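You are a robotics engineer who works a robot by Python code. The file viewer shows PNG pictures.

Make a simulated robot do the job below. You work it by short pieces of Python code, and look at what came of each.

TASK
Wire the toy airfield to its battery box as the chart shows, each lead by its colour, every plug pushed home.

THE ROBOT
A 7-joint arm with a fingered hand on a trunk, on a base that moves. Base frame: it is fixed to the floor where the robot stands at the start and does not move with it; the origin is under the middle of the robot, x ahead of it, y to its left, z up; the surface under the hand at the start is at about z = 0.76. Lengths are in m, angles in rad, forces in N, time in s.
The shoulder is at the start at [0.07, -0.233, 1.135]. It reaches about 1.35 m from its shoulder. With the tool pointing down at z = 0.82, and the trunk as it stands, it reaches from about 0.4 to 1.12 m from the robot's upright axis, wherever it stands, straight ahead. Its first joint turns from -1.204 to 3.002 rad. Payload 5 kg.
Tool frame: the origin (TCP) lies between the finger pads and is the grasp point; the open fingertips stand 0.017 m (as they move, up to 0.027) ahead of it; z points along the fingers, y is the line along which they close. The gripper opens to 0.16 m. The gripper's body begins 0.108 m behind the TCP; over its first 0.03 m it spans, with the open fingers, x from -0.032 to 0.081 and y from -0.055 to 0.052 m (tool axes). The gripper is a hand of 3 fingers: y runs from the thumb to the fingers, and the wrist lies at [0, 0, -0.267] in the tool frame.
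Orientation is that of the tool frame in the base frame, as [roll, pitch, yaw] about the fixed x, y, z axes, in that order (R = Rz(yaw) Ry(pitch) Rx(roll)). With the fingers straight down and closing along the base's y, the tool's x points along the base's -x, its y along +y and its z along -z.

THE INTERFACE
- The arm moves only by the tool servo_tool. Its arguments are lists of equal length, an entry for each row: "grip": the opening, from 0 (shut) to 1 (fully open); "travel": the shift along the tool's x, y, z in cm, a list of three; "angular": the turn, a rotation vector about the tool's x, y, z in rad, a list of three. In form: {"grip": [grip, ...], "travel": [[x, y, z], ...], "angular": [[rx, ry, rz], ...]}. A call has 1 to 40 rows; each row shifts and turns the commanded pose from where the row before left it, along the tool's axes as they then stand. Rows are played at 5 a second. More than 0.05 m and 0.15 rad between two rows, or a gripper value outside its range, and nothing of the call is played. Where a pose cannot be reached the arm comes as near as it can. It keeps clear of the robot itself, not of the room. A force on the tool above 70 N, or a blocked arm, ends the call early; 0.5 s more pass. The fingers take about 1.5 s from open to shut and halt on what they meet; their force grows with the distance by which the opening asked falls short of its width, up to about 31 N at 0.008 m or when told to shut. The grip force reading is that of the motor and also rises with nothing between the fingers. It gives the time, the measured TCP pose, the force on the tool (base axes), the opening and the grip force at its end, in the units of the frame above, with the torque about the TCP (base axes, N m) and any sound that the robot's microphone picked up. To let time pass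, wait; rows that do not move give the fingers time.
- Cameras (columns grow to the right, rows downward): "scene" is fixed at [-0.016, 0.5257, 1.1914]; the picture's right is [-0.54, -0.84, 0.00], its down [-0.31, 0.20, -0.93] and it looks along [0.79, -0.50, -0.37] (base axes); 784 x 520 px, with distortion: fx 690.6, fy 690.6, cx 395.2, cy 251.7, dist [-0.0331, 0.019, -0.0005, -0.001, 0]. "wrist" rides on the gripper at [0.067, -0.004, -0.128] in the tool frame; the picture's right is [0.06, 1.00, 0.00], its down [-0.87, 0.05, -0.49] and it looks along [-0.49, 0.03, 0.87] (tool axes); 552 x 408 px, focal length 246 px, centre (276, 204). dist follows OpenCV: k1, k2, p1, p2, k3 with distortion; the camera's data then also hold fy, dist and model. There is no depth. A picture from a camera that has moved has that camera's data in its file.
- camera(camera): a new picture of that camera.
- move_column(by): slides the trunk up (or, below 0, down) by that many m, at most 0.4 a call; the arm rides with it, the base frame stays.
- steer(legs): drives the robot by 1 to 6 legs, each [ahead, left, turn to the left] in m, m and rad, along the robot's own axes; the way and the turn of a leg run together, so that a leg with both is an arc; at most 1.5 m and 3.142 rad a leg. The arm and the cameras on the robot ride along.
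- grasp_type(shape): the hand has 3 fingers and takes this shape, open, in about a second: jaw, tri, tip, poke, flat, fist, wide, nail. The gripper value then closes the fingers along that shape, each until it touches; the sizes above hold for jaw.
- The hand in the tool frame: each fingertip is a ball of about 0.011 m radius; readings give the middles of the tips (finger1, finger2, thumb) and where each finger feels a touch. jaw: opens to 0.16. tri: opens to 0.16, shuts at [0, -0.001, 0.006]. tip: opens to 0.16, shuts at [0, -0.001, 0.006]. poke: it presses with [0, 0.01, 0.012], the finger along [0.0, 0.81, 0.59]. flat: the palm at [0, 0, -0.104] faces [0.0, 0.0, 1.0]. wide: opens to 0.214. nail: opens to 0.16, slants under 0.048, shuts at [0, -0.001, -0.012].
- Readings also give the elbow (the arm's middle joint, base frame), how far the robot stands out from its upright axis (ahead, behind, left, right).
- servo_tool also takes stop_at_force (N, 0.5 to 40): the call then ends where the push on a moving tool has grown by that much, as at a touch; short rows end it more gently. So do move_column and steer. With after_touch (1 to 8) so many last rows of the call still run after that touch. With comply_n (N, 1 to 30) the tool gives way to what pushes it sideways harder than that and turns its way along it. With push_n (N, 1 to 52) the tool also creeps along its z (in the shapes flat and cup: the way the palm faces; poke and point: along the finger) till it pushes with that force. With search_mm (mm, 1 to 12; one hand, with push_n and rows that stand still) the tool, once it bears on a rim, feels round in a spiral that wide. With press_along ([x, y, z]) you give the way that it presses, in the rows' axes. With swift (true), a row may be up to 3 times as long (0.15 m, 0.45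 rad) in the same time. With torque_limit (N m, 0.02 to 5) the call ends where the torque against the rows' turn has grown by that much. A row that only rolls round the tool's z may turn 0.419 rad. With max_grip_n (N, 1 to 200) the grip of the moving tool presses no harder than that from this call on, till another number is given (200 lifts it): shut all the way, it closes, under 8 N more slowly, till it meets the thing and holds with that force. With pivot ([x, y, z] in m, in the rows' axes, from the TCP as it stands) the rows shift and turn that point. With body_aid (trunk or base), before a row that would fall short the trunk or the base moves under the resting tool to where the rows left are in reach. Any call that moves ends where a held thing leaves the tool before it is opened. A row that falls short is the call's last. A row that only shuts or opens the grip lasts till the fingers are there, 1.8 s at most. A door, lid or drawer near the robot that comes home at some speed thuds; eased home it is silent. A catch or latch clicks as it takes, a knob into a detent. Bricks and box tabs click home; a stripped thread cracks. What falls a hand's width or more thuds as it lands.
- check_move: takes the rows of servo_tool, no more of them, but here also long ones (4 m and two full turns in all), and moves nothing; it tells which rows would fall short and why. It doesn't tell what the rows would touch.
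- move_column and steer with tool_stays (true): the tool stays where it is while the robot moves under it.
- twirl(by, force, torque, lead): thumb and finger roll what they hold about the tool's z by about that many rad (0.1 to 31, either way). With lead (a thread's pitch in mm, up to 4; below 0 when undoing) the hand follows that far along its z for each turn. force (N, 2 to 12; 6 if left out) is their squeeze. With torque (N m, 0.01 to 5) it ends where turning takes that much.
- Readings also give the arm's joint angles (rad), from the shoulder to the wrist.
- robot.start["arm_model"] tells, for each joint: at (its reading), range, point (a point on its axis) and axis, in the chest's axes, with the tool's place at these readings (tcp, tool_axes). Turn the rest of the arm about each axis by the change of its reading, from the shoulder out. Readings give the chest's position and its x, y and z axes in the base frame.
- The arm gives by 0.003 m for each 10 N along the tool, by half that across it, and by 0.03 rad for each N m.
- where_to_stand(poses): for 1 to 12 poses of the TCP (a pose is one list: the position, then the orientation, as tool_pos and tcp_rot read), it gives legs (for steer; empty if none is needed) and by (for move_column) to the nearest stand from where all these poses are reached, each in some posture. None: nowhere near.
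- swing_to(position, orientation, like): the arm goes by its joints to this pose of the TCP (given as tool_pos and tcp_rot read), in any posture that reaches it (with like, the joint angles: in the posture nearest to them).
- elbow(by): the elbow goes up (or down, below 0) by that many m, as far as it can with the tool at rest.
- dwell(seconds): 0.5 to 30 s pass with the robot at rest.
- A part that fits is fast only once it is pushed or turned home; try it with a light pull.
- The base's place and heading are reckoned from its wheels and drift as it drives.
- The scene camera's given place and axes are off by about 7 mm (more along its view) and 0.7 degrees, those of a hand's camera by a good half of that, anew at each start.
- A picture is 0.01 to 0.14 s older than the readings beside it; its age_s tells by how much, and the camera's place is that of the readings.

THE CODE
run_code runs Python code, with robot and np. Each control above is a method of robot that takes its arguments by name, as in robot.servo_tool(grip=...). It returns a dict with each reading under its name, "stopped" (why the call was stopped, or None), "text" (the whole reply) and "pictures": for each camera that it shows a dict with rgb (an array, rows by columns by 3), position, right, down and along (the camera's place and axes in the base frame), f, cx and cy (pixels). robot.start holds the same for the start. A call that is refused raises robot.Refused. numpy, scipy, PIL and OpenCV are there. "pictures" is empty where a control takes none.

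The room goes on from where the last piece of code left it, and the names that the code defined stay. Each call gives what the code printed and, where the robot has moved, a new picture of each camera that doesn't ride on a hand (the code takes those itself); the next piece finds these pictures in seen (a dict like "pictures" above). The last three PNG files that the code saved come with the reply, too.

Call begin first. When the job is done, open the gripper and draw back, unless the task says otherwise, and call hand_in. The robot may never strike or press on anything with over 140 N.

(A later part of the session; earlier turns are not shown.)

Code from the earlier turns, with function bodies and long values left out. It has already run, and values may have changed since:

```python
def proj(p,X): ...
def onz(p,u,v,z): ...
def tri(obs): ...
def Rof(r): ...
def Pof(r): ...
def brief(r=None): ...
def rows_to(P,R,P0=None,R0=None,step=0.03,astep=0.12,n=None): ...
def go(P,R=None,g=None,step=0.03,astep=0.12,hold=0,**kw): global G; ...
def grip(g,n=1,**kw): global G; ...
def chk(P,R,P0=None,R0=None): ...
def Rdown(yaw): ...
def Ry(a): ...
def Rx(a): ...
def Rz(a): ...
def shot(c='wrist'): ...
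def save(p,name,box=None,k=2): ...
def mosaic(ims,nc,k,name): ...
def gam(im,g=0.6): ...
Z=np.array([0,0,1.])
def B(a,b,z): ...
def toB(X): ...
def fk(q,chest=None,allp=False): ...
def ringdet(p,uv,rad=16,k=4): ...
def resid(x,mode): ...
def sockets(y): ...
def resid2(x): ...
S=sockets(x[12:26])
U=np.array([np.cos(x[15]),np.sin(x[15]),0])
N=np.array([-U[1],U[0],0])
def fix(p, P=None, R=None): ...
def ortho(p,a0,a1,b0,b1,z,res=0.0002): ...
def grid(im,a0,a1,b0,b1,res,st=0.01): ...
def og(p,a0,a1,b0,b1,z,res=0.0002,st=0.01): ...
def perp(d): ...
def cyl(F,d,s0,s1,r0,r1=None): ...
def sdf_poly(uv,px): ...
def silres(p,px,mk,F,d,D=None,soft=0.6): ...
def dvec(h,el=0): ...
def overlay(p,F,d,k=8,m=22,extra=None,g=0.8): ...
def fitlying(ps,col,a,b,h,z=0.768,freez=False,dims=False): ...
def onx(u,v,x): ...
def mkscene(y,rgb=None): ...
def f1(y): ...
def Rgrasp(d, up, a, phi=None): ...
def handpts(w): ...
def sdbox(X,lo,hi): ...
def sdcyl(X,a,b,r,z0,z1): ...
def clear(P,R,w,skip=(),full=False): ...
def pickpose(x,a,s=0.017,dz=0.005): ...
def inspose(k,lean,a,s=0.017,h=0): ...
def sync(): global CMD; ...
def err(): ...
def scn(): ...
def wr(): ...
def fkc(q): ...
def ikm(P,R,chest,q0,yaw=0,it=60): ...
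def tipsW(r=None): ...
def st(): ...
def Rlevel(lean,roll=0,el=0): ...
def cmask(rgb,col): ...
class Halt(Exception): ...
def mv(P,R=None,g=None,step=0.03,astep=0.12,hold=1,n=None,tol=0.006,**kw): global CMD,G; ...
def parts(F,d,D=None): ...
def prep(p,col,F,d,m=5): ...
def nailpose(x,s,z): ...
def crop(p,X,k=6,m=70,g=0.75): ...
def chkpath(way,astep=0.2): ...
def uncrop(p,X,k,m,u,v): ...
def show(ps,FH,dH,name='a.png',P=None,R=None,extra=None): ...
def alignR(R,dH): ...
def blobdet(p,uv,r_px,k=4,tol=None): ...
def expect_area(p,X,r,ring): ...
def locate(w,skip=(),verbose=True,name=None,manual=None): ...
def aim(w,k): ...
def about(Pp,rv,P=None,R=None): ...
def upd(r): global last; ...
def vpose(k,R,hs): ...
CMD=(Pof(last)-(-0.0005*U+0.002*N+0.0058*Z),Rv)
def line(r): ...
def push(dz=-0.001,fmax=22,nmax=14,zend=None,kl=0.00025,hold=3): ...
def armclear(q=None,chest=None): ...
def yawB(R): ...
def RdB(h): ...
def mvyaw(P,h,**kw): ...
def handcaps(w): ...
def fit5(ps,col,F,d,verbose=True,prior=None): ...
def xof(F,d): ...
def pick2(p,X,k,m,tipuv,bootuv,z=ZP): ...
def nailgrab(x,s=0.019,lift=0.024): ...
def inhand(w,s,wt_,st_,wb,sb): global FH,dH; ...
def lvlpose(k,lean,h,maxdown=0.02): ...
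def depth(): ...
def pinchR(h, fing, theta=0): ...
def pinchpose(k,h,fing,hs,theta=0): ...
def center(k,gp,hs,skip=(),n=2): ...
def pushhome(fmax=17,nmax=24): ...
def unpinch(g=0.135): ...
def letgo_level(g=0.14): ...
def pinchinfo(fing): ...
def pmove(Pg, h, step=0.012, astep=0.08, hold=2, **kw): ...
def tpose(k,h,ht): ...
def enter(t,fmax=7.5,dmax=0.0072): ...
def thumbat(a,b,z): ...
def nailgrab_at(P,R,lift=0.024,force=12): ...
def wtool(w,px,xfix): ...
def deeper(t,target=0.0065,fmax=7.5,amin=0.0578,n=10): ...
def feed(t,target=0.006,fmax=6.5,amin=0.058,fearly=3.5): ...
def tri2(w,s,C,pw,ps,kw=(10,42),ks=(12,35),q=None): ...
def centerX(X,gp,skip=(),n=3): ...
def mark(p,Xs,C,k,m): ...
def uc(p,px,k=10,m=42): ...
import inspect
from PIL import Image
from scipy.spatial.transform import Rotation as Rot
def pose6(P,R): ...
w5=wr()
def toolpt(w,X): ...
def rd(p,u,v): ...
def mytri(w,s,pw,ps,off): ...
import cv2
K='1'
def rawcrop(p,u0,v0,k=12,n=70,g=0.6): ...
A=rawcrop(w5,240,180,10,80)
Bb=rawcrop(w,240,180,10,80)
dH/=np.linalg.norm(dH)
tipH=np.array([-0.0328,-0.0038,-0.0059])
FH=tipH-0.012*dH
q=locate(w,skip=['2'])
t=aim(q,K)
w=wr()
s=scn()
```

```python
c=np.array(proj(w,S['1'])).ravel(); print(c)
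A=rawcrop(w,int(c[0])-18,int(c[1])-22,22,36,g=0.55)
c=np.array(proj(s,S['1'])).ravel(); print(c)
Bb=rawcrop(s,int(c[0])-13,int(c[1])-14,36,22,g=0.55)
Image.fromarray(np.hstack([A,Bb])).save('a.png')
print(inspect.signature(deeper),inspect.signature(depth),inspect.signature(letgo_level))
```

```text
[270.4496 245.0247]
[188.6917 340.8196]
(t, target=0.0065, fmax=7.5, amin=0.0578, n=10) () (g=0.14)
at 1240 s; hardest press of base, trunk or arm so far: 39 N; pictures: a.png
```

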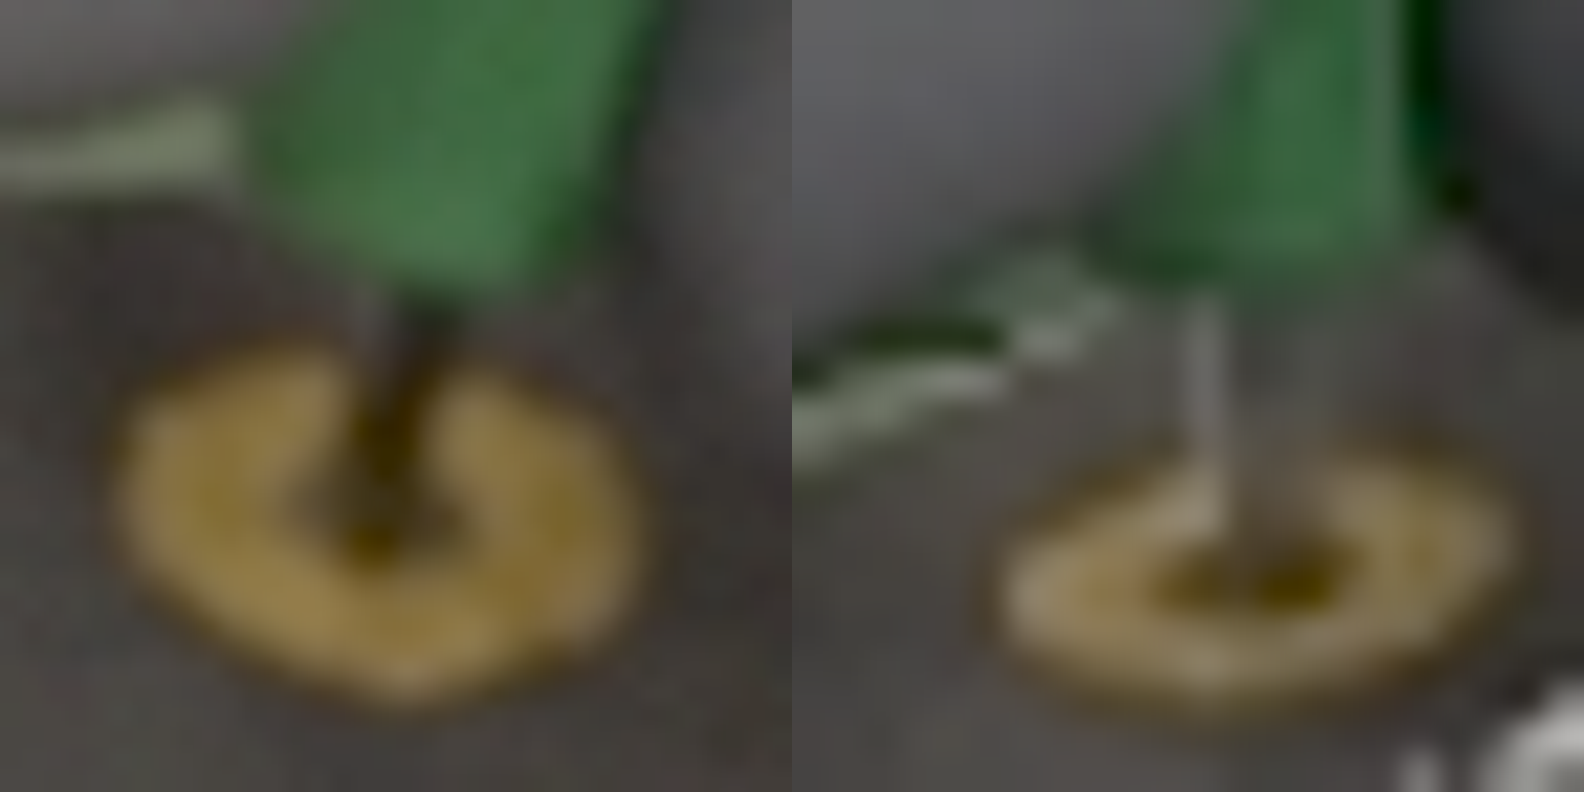

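```python
fw=CMD[1][:,2].copy(); fw[2]=0; fw/=np.linalg.norm(fw)
z0=CMD[0][2]
def stepto(d,hold=3):
    r=mv(CMD[0]+d,step=0.002,hold=hold)
    return r
r=stepto(Z*0.0015); print(type(r)); line(r) if isinstance(r,dict) else st()
r=stepto(fw*0.0013); line(r) if isinstance(r,dict) else st()
for i in range(2):
    r=stepto(-Z*0.0009); line(r) if isinstance(r,dict) else st()
```

```text
<class 'dict'>
   pos [  2.5   3.4 835.8] cmdz 834.8 F [-0.46, -0.34, 1.66] T [-0.02, 0.03, -0.02] gf 10.0 op 0.0023 [[0.0127, 0.0026, -0.0029], [-0.0146, 0.0038, -0.0079], [-0.0014, -0.0059, -0.0056]]
   pos [  3.8   3.  835.7] cmdz 834.8 F [0.06, -0.08, 0.3] T [-0.03, -0.02, -0.02] gf 10.4 op 0.0023 [[0.0132, 0.0032, -0.0035], [-0.0151, 0.004, -0.0083], [-0.0023, -0.0062, -0.006]]
   pos [  3.8   3.  835.7] cmdz 833.9 F [-0.17, -0.07, -0.12] T [-0.01, -0.02, 0.0] gf 9.6 op 0.0023 [[0.0125, 0.0027, -0.003], [-0.0147, 0.0047, -0.0077], [-0.0021, -0.0056, -0.0065]]
   pos [  2.2   3.9 833.5] cmdz 833.0 F [0.33, -0.5, 0.85] T [0.0, -0.01, 0.03] gf 9.4 op 0.002 [[0.0122, 0.003, -0.0026], [-0.0144, 0.0035, -0.0078], [-0.0014, -0.0056, -0.0051]]
at 1243 s; hardest press of base, trunk or arm so far: 39 N; pictures: scene
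```

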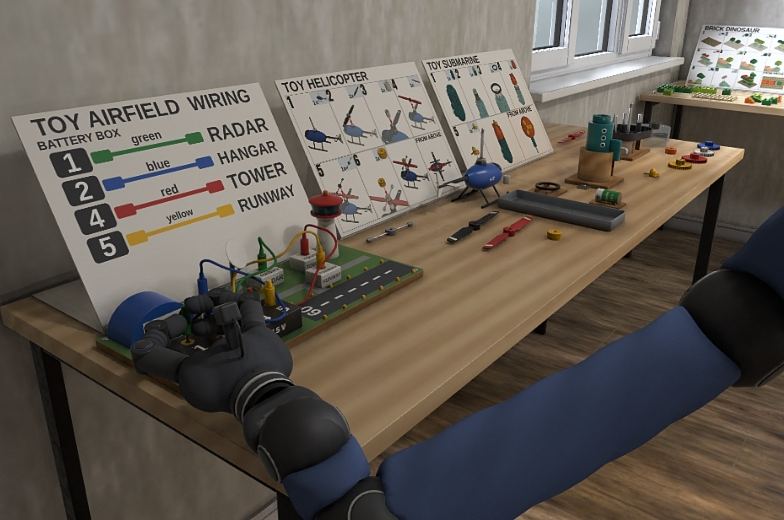

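```python
for i in range(5):
    r=stepto(-Z*0.001,hold=2); line(r); ac=armclear()[0]; print('     arm',np.round(ac,4))
    Fz=r['force'][2] if 'force' in r else 0
    if Fz>6.5 or min(ac[1:])<0.058: break
    if r['tool_pos'][2]<0.8298: break
w=wr(); s=scn()
show([w,s],FH,dH)
```

```text
pos [  2.3   2.7 832.7] cmdz 832.0 F [1.17, 0.74, 0.95] T [0.01, -0.02, -0.01] gf 9.8 op 0.0015 [[0.0113, 0.0032, -0.0028], [-0.0135, 0.0041, -0.0072], [-0.0031, -0.007, -0.0049]]
     arm [0.0998 0.0628 0.0641]
   pos [  2.2   3.6 831.9] cmdz 831.0 F [0.25, -0.36, 1.83] T [-0.01, -0.02, 0.01] gf 10.2 op 0.0015 [[0.0118, 0.0028, -0.0035], [-0.0141, 0.0036, -0.0069], [-0.0017, -0.0058, -0.0055]]
     arm [0.0989 0.0625 0.0641]
   pos [  2.6   5.3 832.6] cmdz 830.0 F [0.27, -0.62, 2.8] T [-0.04, 0.0, -0.02] gf 9.8 op 0.0015 [[0.0117, 0.003, -0.003], [-0.0143, 0.0038, -0.0074], [-0.0019, -0.0061, -0.0056]]
     arm [0.0992 0.063  0.0646]
   pos [  2.5   5.4 832.2] cmdz 829.0 F [0.15, -0.64, 3.8] T [0.0, 0.05, -0.01] gf 9.8 op 0.0015 [[0.0118, 0.003, -0.003], [-0.0139, 0.0036, -0.0069], [-0.0016, -0.0057, -0.005]]
     arm [0.0986 0.0621 0.0638]
   pos [  3.4   3.4 829. ] cmdz 828.0 F [0.52, 0.63, 2.81] T [0.0, 0.01, 0.02] gf 9.8 op 0.0015 [[0.0114, 0.0037, -0.0027], [-0.0136, 0.0043, -0.0067], [-0.0029, -0.0058, -0.0055]]
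     arm [0.0983 0.0596 0.061 ]
at 1247 s; hardest press of base, trunk or arm so far: 39 N; pictures: scene, a.png
```

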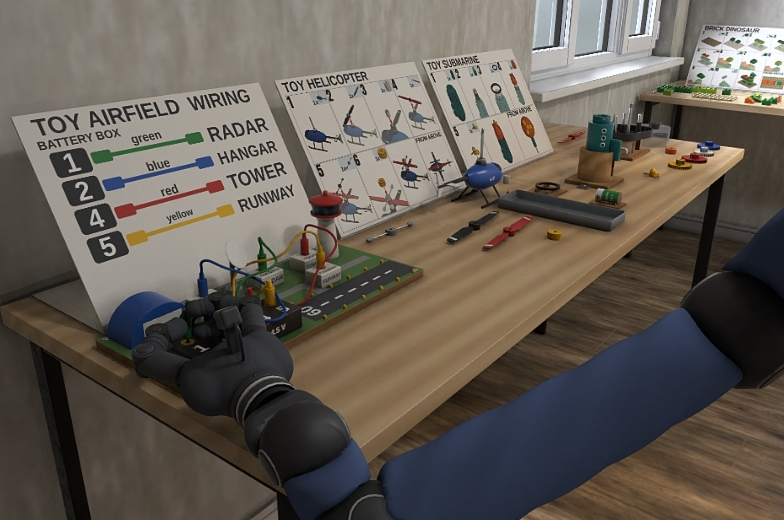

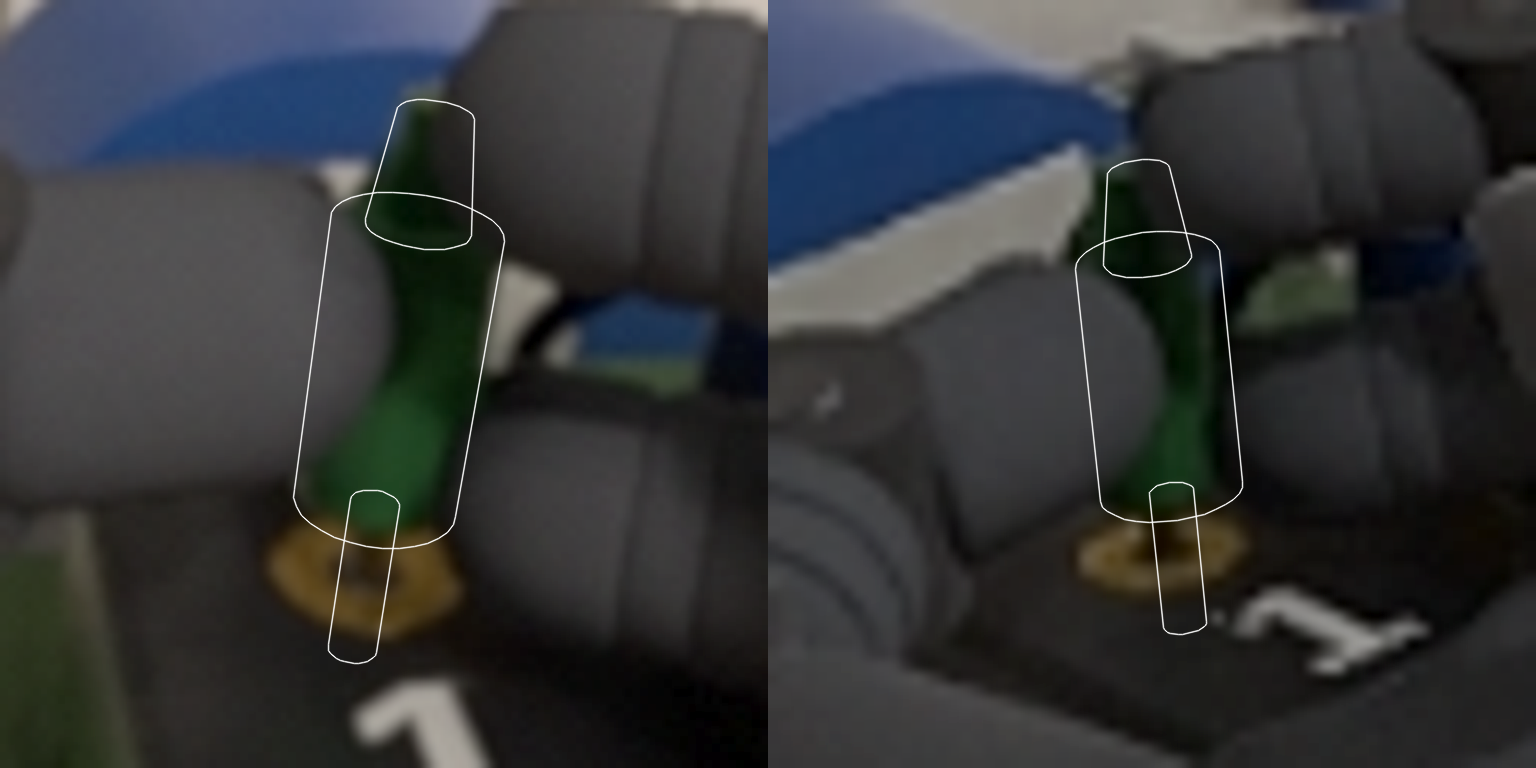

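```python
r=stepto(Z*0.001,hold=1)
grip(0.08,3)
r=mv(CMD[0]-fw*0.0015,step=0.002,hold=1); line(r)
grip(0.115,3)
w=wr(); s=scn()
mosaic([crop(w,S['1']+Z*0.02),crop(s,S['1']+Z*0.02,12,35)],2,1,'a.png')
st()
```

```text
pos [  1.6   2.5 829.7] cmdz 829.0 F [-0.4, 0.0, 0.3] T [0.03, 0.02, 0.0] gf 0.0 op 0.0108 None
t 1250.4 pos [0.7083, 0.3524, 0.8296] rot [1.0, -1.479, 2.234] F [0.8, 0.1, 0.1] T [-0.03, -0.01, -0.01] open 0.0165 gf 0.1 stop None
   tips [[0.0144, 0.0201, -0.0111], [-0.015, 0.02, -0.0114], [-0.0003, -0.0206, -0.0129]] q [0.485, -0.166, -1.6, 1.269, 1.435, -0.421, 1.691] {'mean force': [0.08, 0.0, -0.05], "joints allow a turn about the tool's z of": [0.0, -4.712], 'hardest press of base, trunk or arm so far': '39 N'}
   tipsB [[0.0168, -0.0139, 0.8449], [0.0192, -0.0134, 0.8156], [-0.0215, -0.0044, 0.8271]]
at 1250 s; hardest press of base, trunk or arm so far: 39 N; pictures: scene, a.png
```

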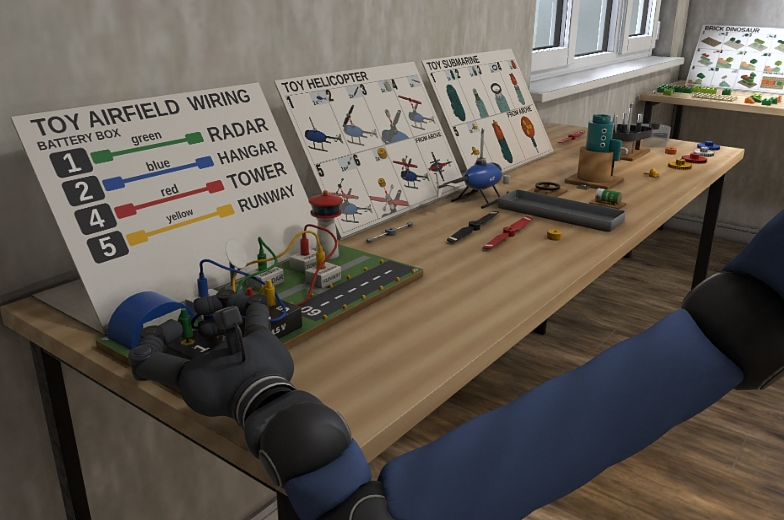

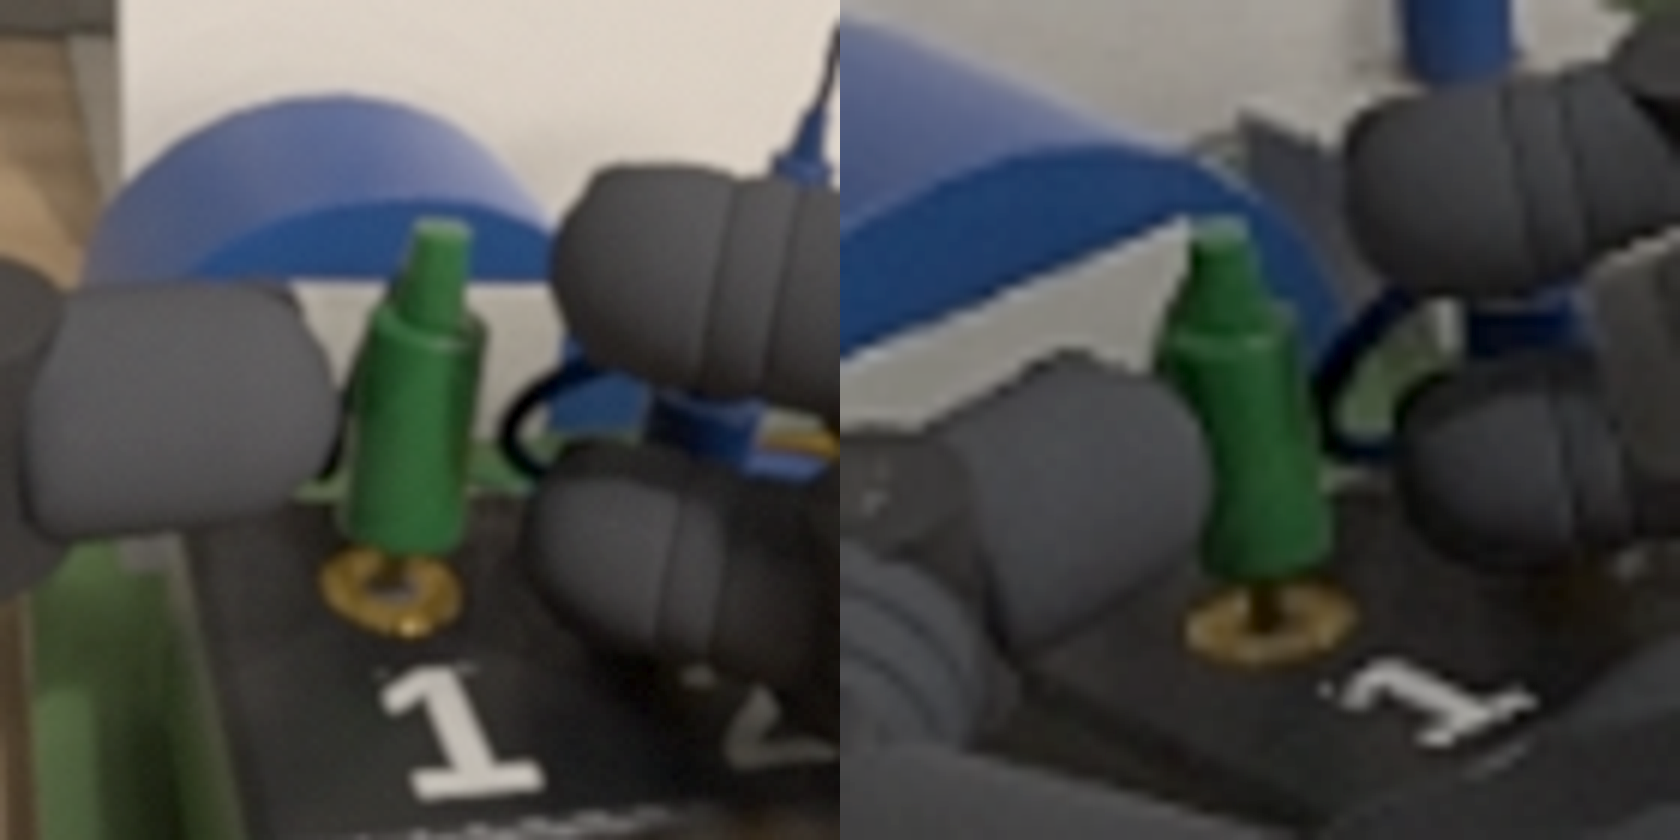

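```python
P,R=CMD[0].copy(),CMD[1].copy()
Rb=Rot.from_rotvec([0,0,np.radians(2)]).as_matrix()@R
way=[(P-fw*0.016+Z*0.008,R),(P-fw*0.02+Z*0.05,Rb),(B(.03,-.03,.92),Rlevel(np.radians(-90))),(B(.12,-.08,.96),Rlevel(np.radians(-70)))]
c=chkpath(way,astep=0.05); print(c)
if 'every row' in c[1]:
    mv(*way[0],step=0.004,hold=1,stop_at_force=4)
    mv(*way[1],step=0.008,hold=1,stop_at_force=4)
    mv(*way[2],step=0.015,astep=0.06,hold=1)
    mv(*way[3],step=0.02,astep=0.1,hold=1)
    mv(B(.12,-.08,.97),RdB(-np.pi+0.5),astep=0.1,hold=2)
    upd(robot.grasp_type(shape='tip'));MODE='tip';G=1.0;grip(0.13,2)
    mv(B(.03,-.03,.93),RdB(-np.pi+0.5),step=0.02,hold=2)
    w=wr(); s=scn()
    mosaic([crop(w,S['1']+Z*0.02),crop(s,S['1']+Z*0.02,12,35)],2,1,'a.png')
    Image.fromarray(w['rgb']).resize((1104,816),Image.LANCZOS).save('b.png')
st()
```

```text
(15, 'every row is in reach')
t 1268.3 pos [0.6869, 0.3143, 0.9312] rot [3.139, -0.006, 2.434] F [-0.8, 0.9, 1.0] T [0.03, -0.01, 0.0] open 0.0202 gf 0.1 stop None
   tips [[0.0148, 0.0195, 0.0058], [-0.0151, 0.0208, 0.0067], [-0.0002, -0.0237, 0.0043]] q [1.742, -0.199, -1.93, 1.403, -1.201, 0.23, 2.323] {'mean force': [0.05, 0.76, -0.43], "joints allow a turn about the tool's z of": [0.698, -5.585], 'hardest press of base, trunk or arm so far': '39 N'}
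   tipsB [[0.0074, -0.021, 0.9255], [0.033, -0.0055, 0.9245], [0.0413, -0.0517, 0.9268]]
at 1268 s; hardest press of base, trunk or arm so far: 39 N; pictures: scene, a.png, b.png
```

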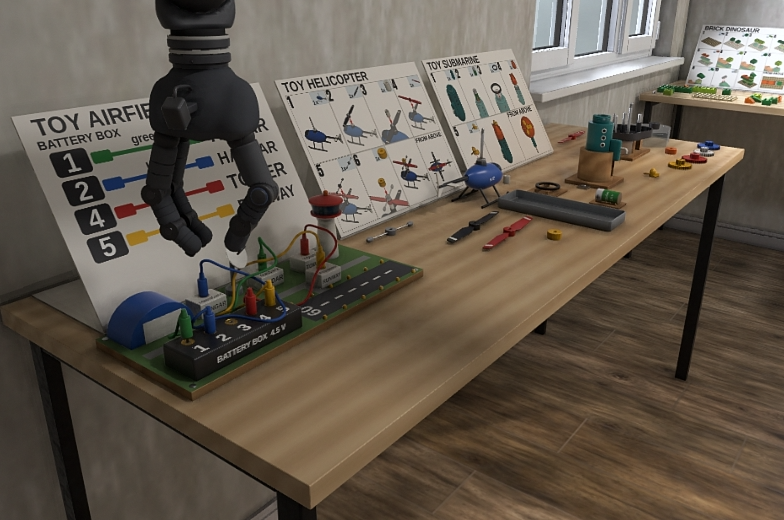

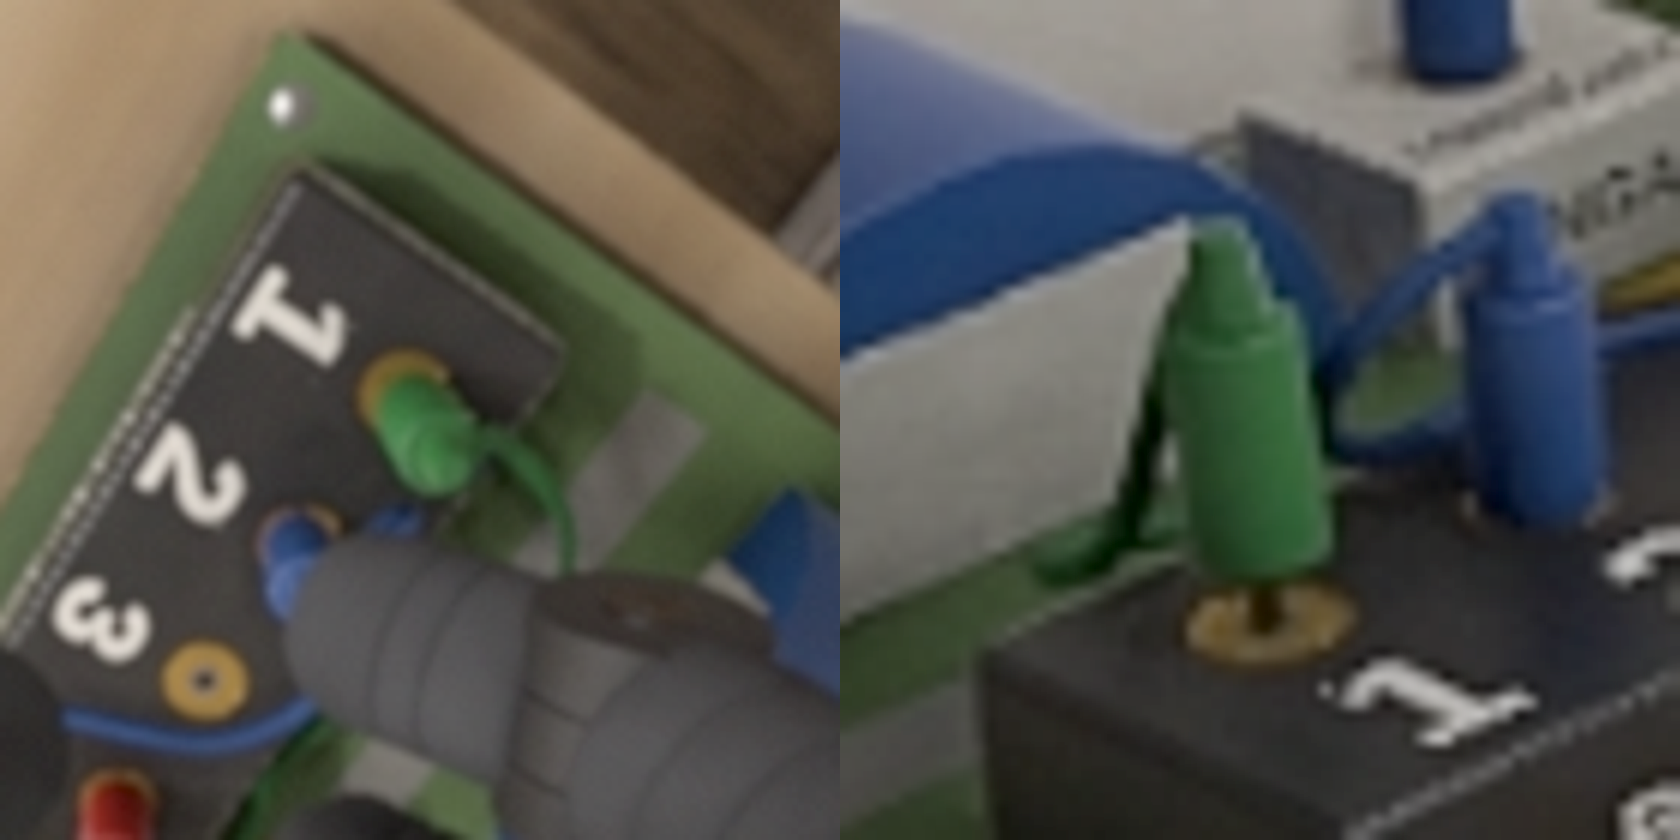

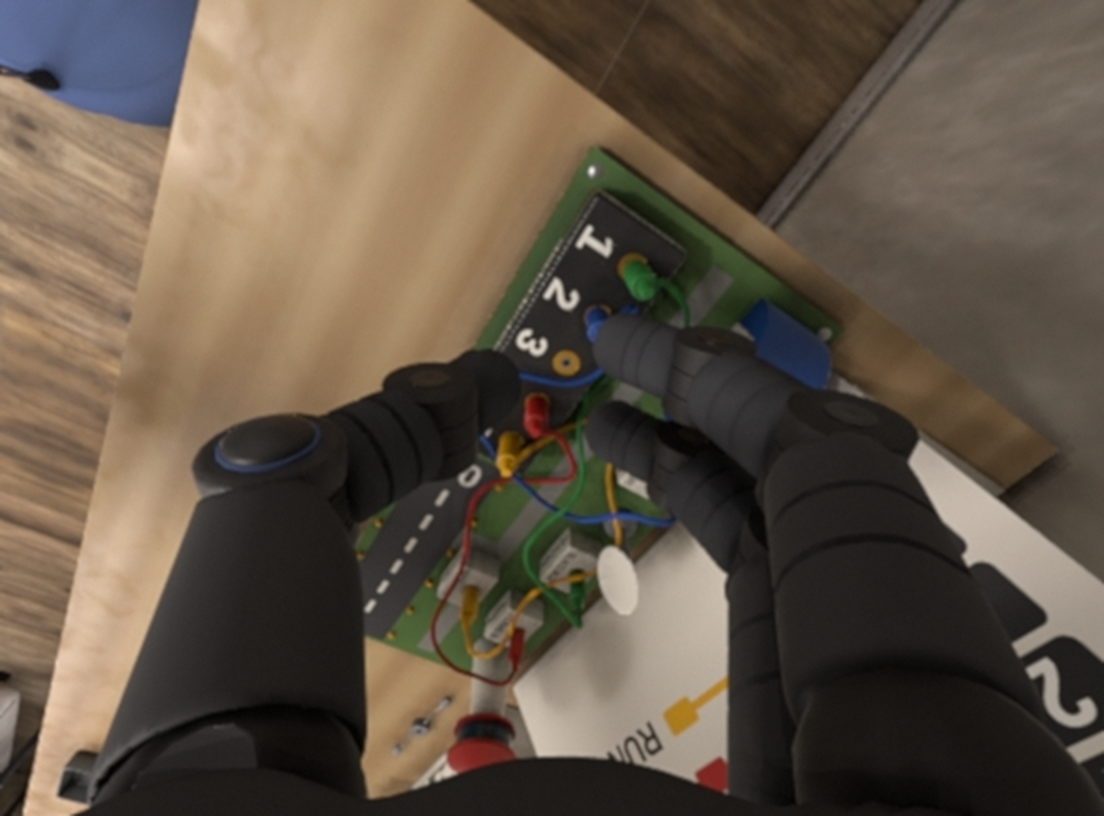

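```python
C=S['1']+Z*0.02
for (u,v) in [(495,435),(530,460),(568,540)]:
    uv=uncrop(w,C,6,70,u,v)
    print([toB(onz(w,uv[0],uv[1],z)).round(4) for z in (0.80,0.81,0.82)])
for (u,v) in [(1165-840,350),(1145-840,450),(1125-840,540)]:
    uv=uncrop(s,C,12,35,u+25,v)
    print('s',[toB(onz(s,uv[0],uv[1],z)).round(4) for z in (0.80,0.81,0.82)])
hs=0.007+0.0175
for fing,hh in [(1,-60),(1,-50),(1,0),(1,10),(1,18),(1,25),(-1,-195),(-1,-180)]:
    P,R,gp=pinchpose('1',np.radians(hh),fing,hs)
    print(fing,hh,clear(P,R,0.02,skip=('plug1',)),clear(P-Z*0.009,R,0.003,skip=('plug1',)))
```

```text
[array([-0.002 ,  0.0178,  0.8   ]), array([-0.0031,  0.0145,  0.81  ]), array([-0.0042,  0.0112,  0.82  ])]
[array([-0.0018,  0.0259,  0.8   ]), array([-0.0029,  0.0223,  0.81  ]), array([-0.004 ,  0.0187,  0.82  ])]
[array([0.0061, 0.0413, 0.8   ]), array([0.0047, 0.0371, 0.81  ]), array([0.0033, 0.0329, 0.82  ])]
s [array([0.0307, 0.057 , 0.8   ]), array([0.0192, 0.0399, 0.81  ]), array([0.0077, 0.0229, 0.82  ])]
s [array([0.0161, 0.0403, 0.8   ]), array([0.005 , 0.0237, 0.81  ]), array([-0.0061,  0.0071,  0.82  ])]
s [array([0.0034, 0.0261, 0.8   ]), array([-0.0073,  0.0099,  0.81  ]), array([-0.0181, -0.0064,  0.82  ])]
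1 -60 {'plug2': (6.6, 6), 'bat': (13.6, 6), 'hangar': (42.4, 7), 'board': (43.6, 6)} {'bat': (4.6, 6), 'plug2': (7.8, 7), 'board': (34.6, 6), 'hangar': (43.5, 7)}
1 -50 {'plug2': (10.7, 6), 'bat': (13.7, 6), 'hangar': (38.9, 7), 'board': (43.6, 6)} {'bat': (4.6, 6), 'plug2': (11.4, 6), 'board': (34.6, 6), 'hangar': (40.1, 7)}
1 0 {'bat': (13.9, 6), 'plug2': (16.4, 0), 'hangar': (35.7, 7), 'board': (43.6, 6)} {'bat': (4.6, 6), 'plug2': (11.6, 0), 'board': (34.6, 6), 'hangar': (38.9, 7)}
1 10 {'plug2': (12.7, 0), 'bat': (13.7, 6), 'hangar': (38.4, 7), 'board': (43.6, 6)} {'bat': (4.6, 6), 'plug2': (9.1, 0), 'board': (34.6, 6), 'hangar': (40.7, 7)}
1 18 {'plug2': (9.6, 0), 'bat': (13.6, 6), 'hangar': (40.5, 7), 'board': (43.6, 6)} {'bat': (4.6, 6), 'plug2': (7.1, 0), 'board': (34.6, 6), 'hangar': (42.7, 7)}
1 25 {'plug2': (6.9, 0), 'bat': (13.6, 6), 'hangar': (42.4, 7), 'board': (43.6, 6)} {'bat': (4.6, 6), 'plug2': (5.5, 0), 'board': (34.6, 6), 'hangar': (44.9, 7)}
-1 -195 {'plug2': (10.8, 3), 'bat': (13.6, 6), 'hangar': (37.1, 0), 'board': (43.6, 6)} {'bat': (4.6, 6), 'plug2': (7.8, 3), 'board': (34.6, 6), 'hangar': (37.8, 1)}
-1 -180 {'bat': (13.6, 6), 'plug2': (16.4, 3), 'hangar': (35.9, 4), 'board': (43.6, 6)} {'bat': (4.6, 6), 'plug2': (11.6, 3), 'board': (34.6, 6), 'hangar': (37.4, 4)}
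at 1268 s; hardest press of base, trunk or arm so far: 39 N; pictures: none, as the robot has not moved
```

```python
K='1'; fing=+1
P,R,gp=pinchpose(K,np.radians(24),fing,hs)
Pm=B(.01,-.02,.92)
for hh in [-65,24]:
    mv(Pm,RdB(np.radians(hh)),astep=0.14,hold=1)
mv(P+Z*0.04,R,step=0.01,hold=3,stop_at_force=3)
w=wr(); s=scn()
mosaic([crop(w,S['1']+Z*0.02),crop(s,S['1']+Z*0.02,12,35)],2,1,'a.png')
q=locate(w,skip=['1','2'])
st()
```

```text
locate d(a,b,z)mm [-0.1  0.  -0. ] rot [ 0. -0. -0.] [('3', 1.14, [-0.0, 0.0])]
t 1277.4 pos [0.6978, 0.3575, 0.8738] rot [3.139, 0.011, -0.785] F [-0.3, 0.0, 0.3] T [-0.01, -0.01, 0.03] open 0.0202 gf 0.0 stop None
   tips [[0.0148, 0.0195, 0.0058], [-0.0151, 0.0208, 0.0067], [-0.0002, -0.0237, 0.0043]] q [1.721, -0.321, -2.07, 1.255, -1.082, 0.3, -0.74] {'mean force': [-0.23, -0.04, 0.08], "joints allow a turn about the tool's z of": [3.84, -2.443], 'hardest press of base, trunk or arm so far': '39 N'}
   tipsB [[0.0147, -0.0172, 0.8679], [-0.012, -0.0307, 0.8673], [-0.0168, 0.016, 0.8694]]
at 1277 s; hardest press of base, trunk or arm so far: 39 N; pictures: scene, a.png
```

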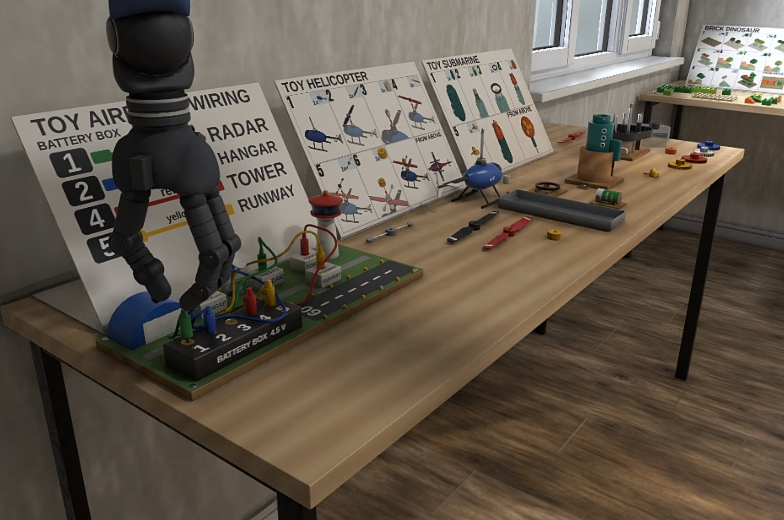

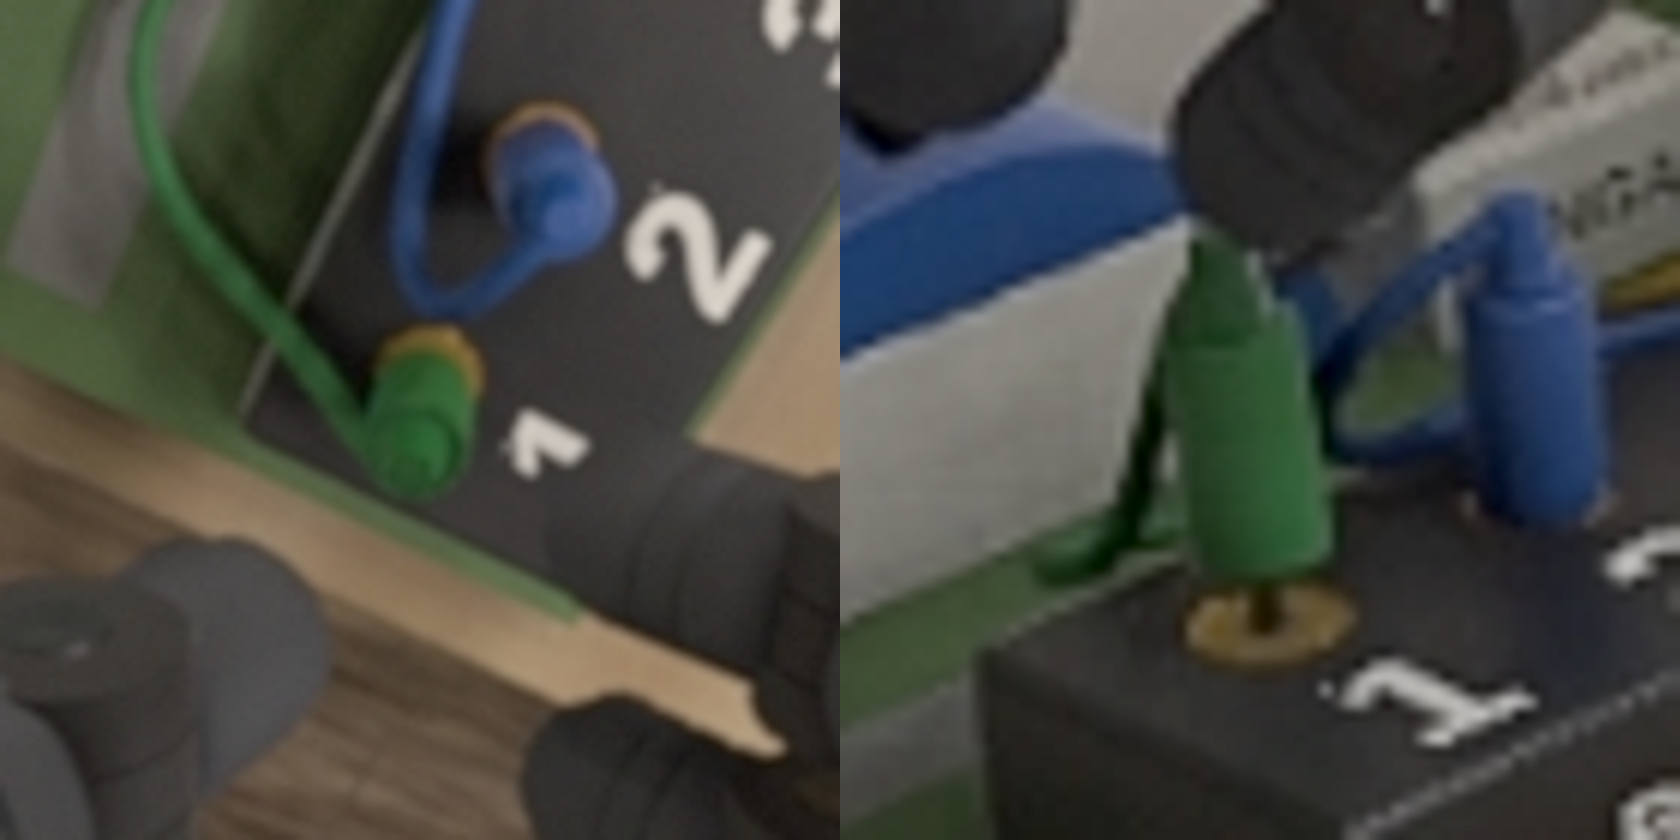

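```python
mv(P,R,step=0.005,hold=3,stop_at_force=3)
center(K,gp,hs,skip=['1','2'])
w=wr(); s=scn(); q=locate(w,skip=['1','2'])
C=S['1']+Z*0.02
im=np.ascontiguousarray(crop(q,C,12,35)); u0=np.array(uncrop(q,C,12,35,0,0))
for zz,rr in [(0,0.008),(0.007,0.0065),(0.031,0.0065),(0.040,0.003)]:
    pts=np.array([np.array(proj(q,S['1']+Z*zz+rr*(np.cos(a)*U+np.sin(a)*N))).ravel() for a in np.linspace(0,2*np.pi,40)])
    cv2.polylines(im,[((pts-u0)*12).astype(np.int32)],True,(255,255,255),1)
mosaic([im,crop(s,C,12,35)],2,1,'a.png')
st()
```

```text
locate d(a,b,z)mm [-0.2  0.2 -0. ] rot [ 0. -0. -0.] [('3', 1.07, [-0.0, 0.0])]
   off [ 1.3 -0.3  1.3]
   off [-0.4 -0.1 -0.7]
   locate d(a,b,z)mm [ 1.   0.2 -0. ] rot [-0.      0.0001 -0.    ] [('3', 1.07, [0.0, -0.0])]
t 1280.9 pos [0.6989, 0.3583, 0.8316] rot [3.139, 0.011, -0.785] F [-0.1, -0.8, 0.3] T [-0.02, 0.02, 0.04] open 0.0202 gf 0.0 stop None
   tips [[0.0148, 0.0195, 0.0058], [-0.0151, 0.0208, 0.0067], [-0.0002, -0.0237, 0.0043]] q [1.637, -0.319, -2.054, 1.206, -1.11, 0.236, -0.791] {'mean force': [0.37, 0.25, -0.14], "joints allow a turn about the tool's z of": [4.014, -2.269], 'hardest press of base, trunk or arm so far': '39 N'}
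   tipsB [[0.0143, -0.0159, 0.8257], [-0.0124, -0.0294, 0.8251], [-0.0171, 0.0173, 0.8272]]
at 1281 s; hardest press of base, trunk or arm so far: 39 N; pictures: scene, a.png
```

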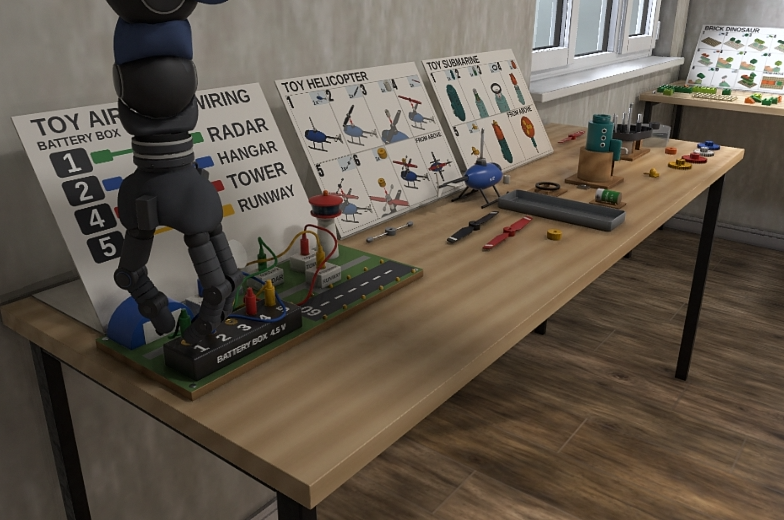

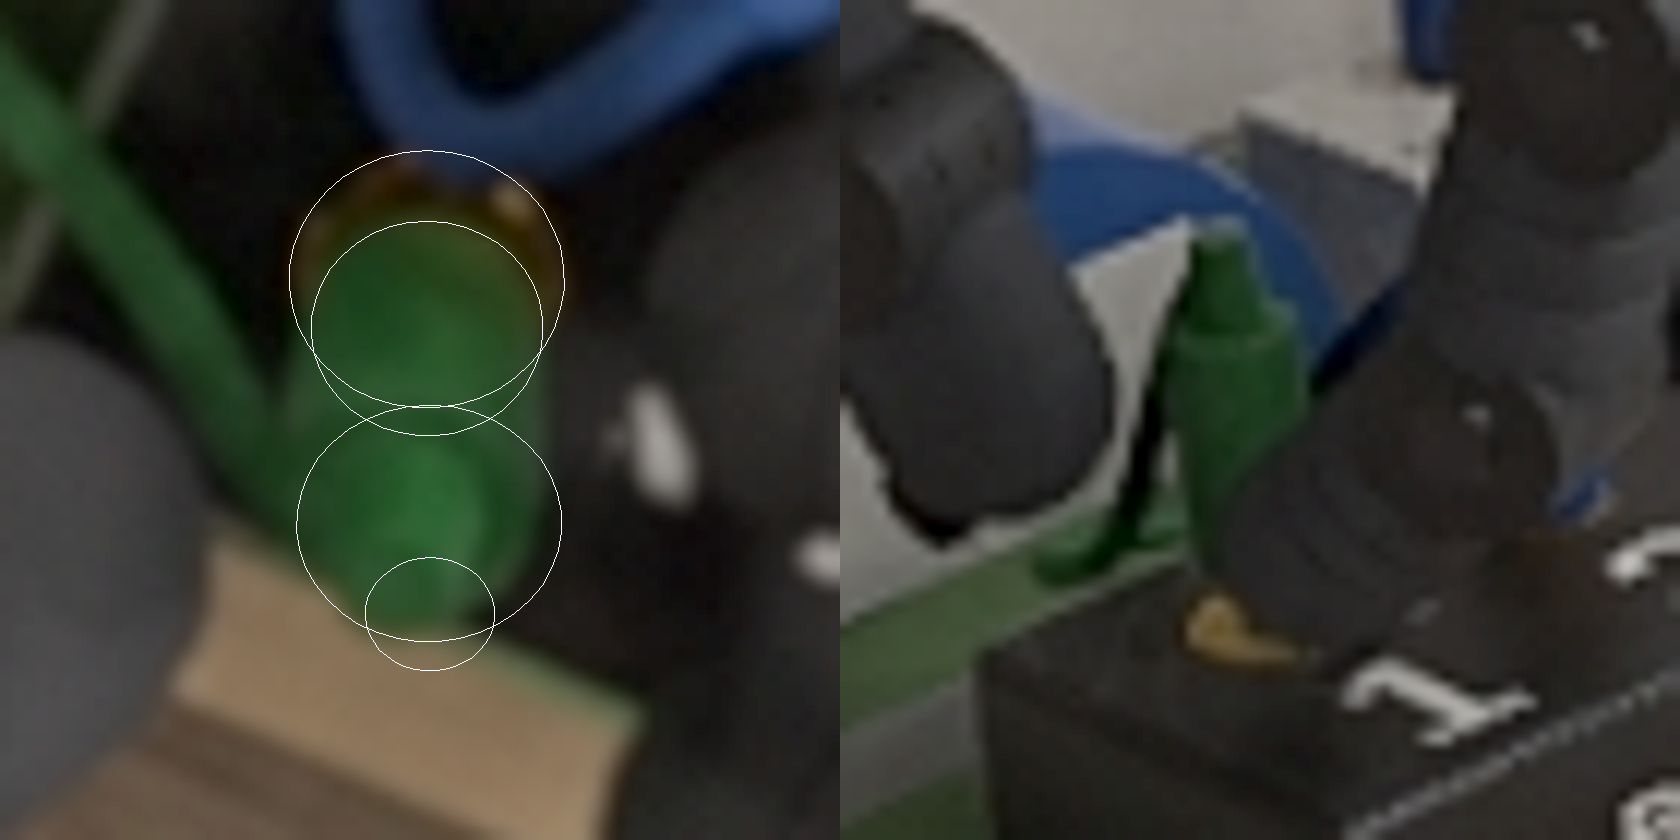

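```python
X=S['1']+Z*(hs+0.001)+R@np.array([0.0008,-0.0004,0])
centerX(X,gp,skip=['1','2'])
grip(0,4,max_grip_n=7)
pinchinfo(fing)
w=wr(); s=scn()
mosaic([crop(w,S['1']+Z*0.02),crop(s,S['1']+Z*0.02,12,35)],2,1,'a.png')
st()
```

```text
locate d(a,b,z)mm [ 1.   0.2 -0. ] rot [-0.      0.0001 -0.    ] [('3', 1.07, [0.0, -0.0])]
   off [ 0.4 -0.5 -1.7]
   off [0.8 0.4 0.4]
   off [-0.3  0.3  0.2]
   pinch centre [6.  4.2 6.4] span 31.8 off line -2.3 gf 7.5
t 1284.3 pos [0.7013, 0.3576, 0.8334] rot [3.139, 0.011, -0.785] F [1.2, 0.5, 0.7] T [-0.02, 0.03, 0.02] open 0.0001 gf 7.5 stop None
   tips [[0.0151, 0.0156, 0.0073], [-0.0149, 0.0031, 0.0042], [-0.0006, -0.012, 0.0052]] q [1.639, -0.319, -2.053, 1.204, -1.112, 0.237, -0.792] {'mean force': [0.66, 0.72, 0.2], 'touch': [[0.0099, 0.0096, 0.0074], None, [0.0021, -0.0012, 0.0054]], "joints allow a turn about the tool's z of": [4.014, -2.269], 'hardest press of base, trunk or arm so far': '39 N'}
   tipsB [[0.0145, -0.0103, 0.826], [-0.018, -0.0112, 0.8294], [-0.0112, 0.0084, 0.8282]]
at 1284 s; hardest press of base, trunk or arm so far: 39 N; pictures: scene, a.png
```

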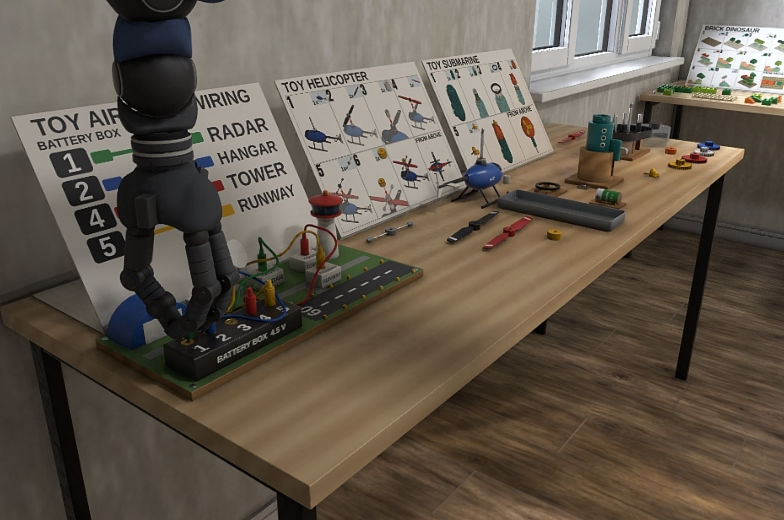

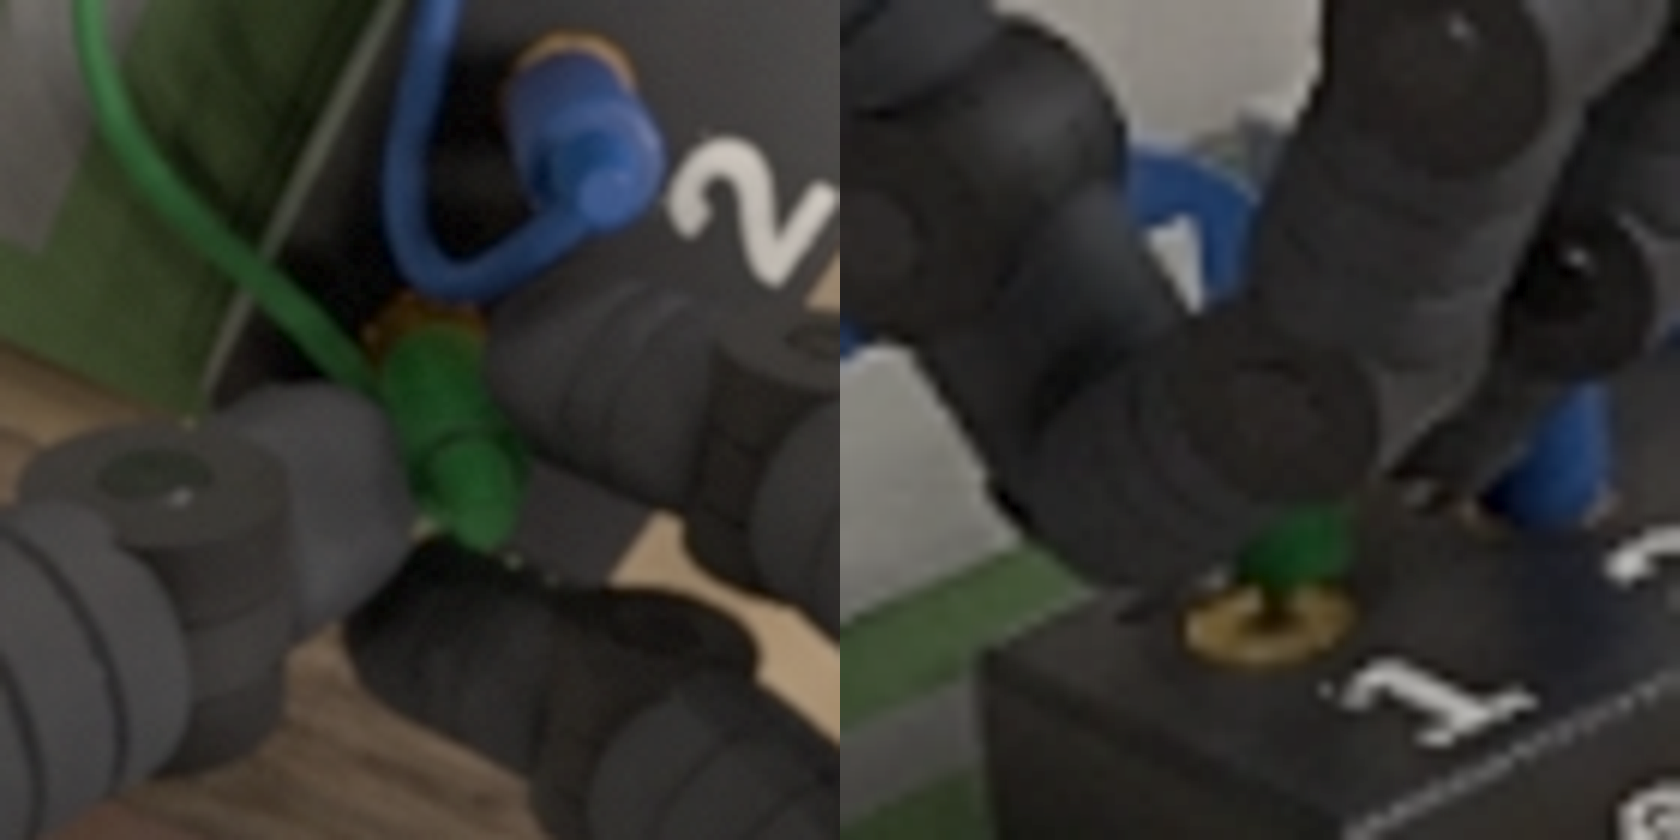

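```python
grip(0.12,3)
w=wr(); q=locate(w,skip=['1','2'])
def ovl(q):
    C=S['1']+Z*0.02
    im=np.ascontiguousarray(crop(q,C,12,35)); u0=np.array(uncrop(q,C,12,35,0,0))
    for zz,rr in [(0,0.008),(0.007,0.0065),(0.031,0.0065),(0.040,0.003)]:
        pts=np.array([np.array(proj(q,S['1']+Z*zz+rr*(np.cos(a)*U+np.sin(a)*N))).ravel() for a in np.linspace(0,2*np.pi,40)])
        cv2.polylines(im,[((pts-u0)*12).astype(np.int32)],True,(255,255,255),1)
    return im
i1=ovl(q)
print('socket axis in tool', (q['R'].T@(S['1']+Z*hs-q['tcp'])*1000).round(1))
mv(CMD[0]+R@np.array([-0.0018,-0.0010,0]),step=0.002,hold=3)
w=wr(); q=locate(w,skip=['1','2'])
print('socket axis in tool', (q['R'].T@(S['1']+Z*hs-q['tcp'])*1000).round(1))
mosaic([i1,ovl(q)],2,1,'a.png')
```

```text
locate d(a,b,z)mm [-0.6 -0.2  0. ] rot [ 0. -0.  0.] [('3', 1.09, [-0.0, 0.0])]
socket axis in tool [6.5 0.4 6.4]
   locate d(a,b,z)mm [-0.1 -0.2  0. ] rot [-0. -0.  0.] [('3', 1.09, [0.0, 0.0])]
socket axis in tool [7.6 0.9 7.4]
at 1288 s; hardest press of base, trunk or arm so far: 39 N; pictures: scene, a.png
```

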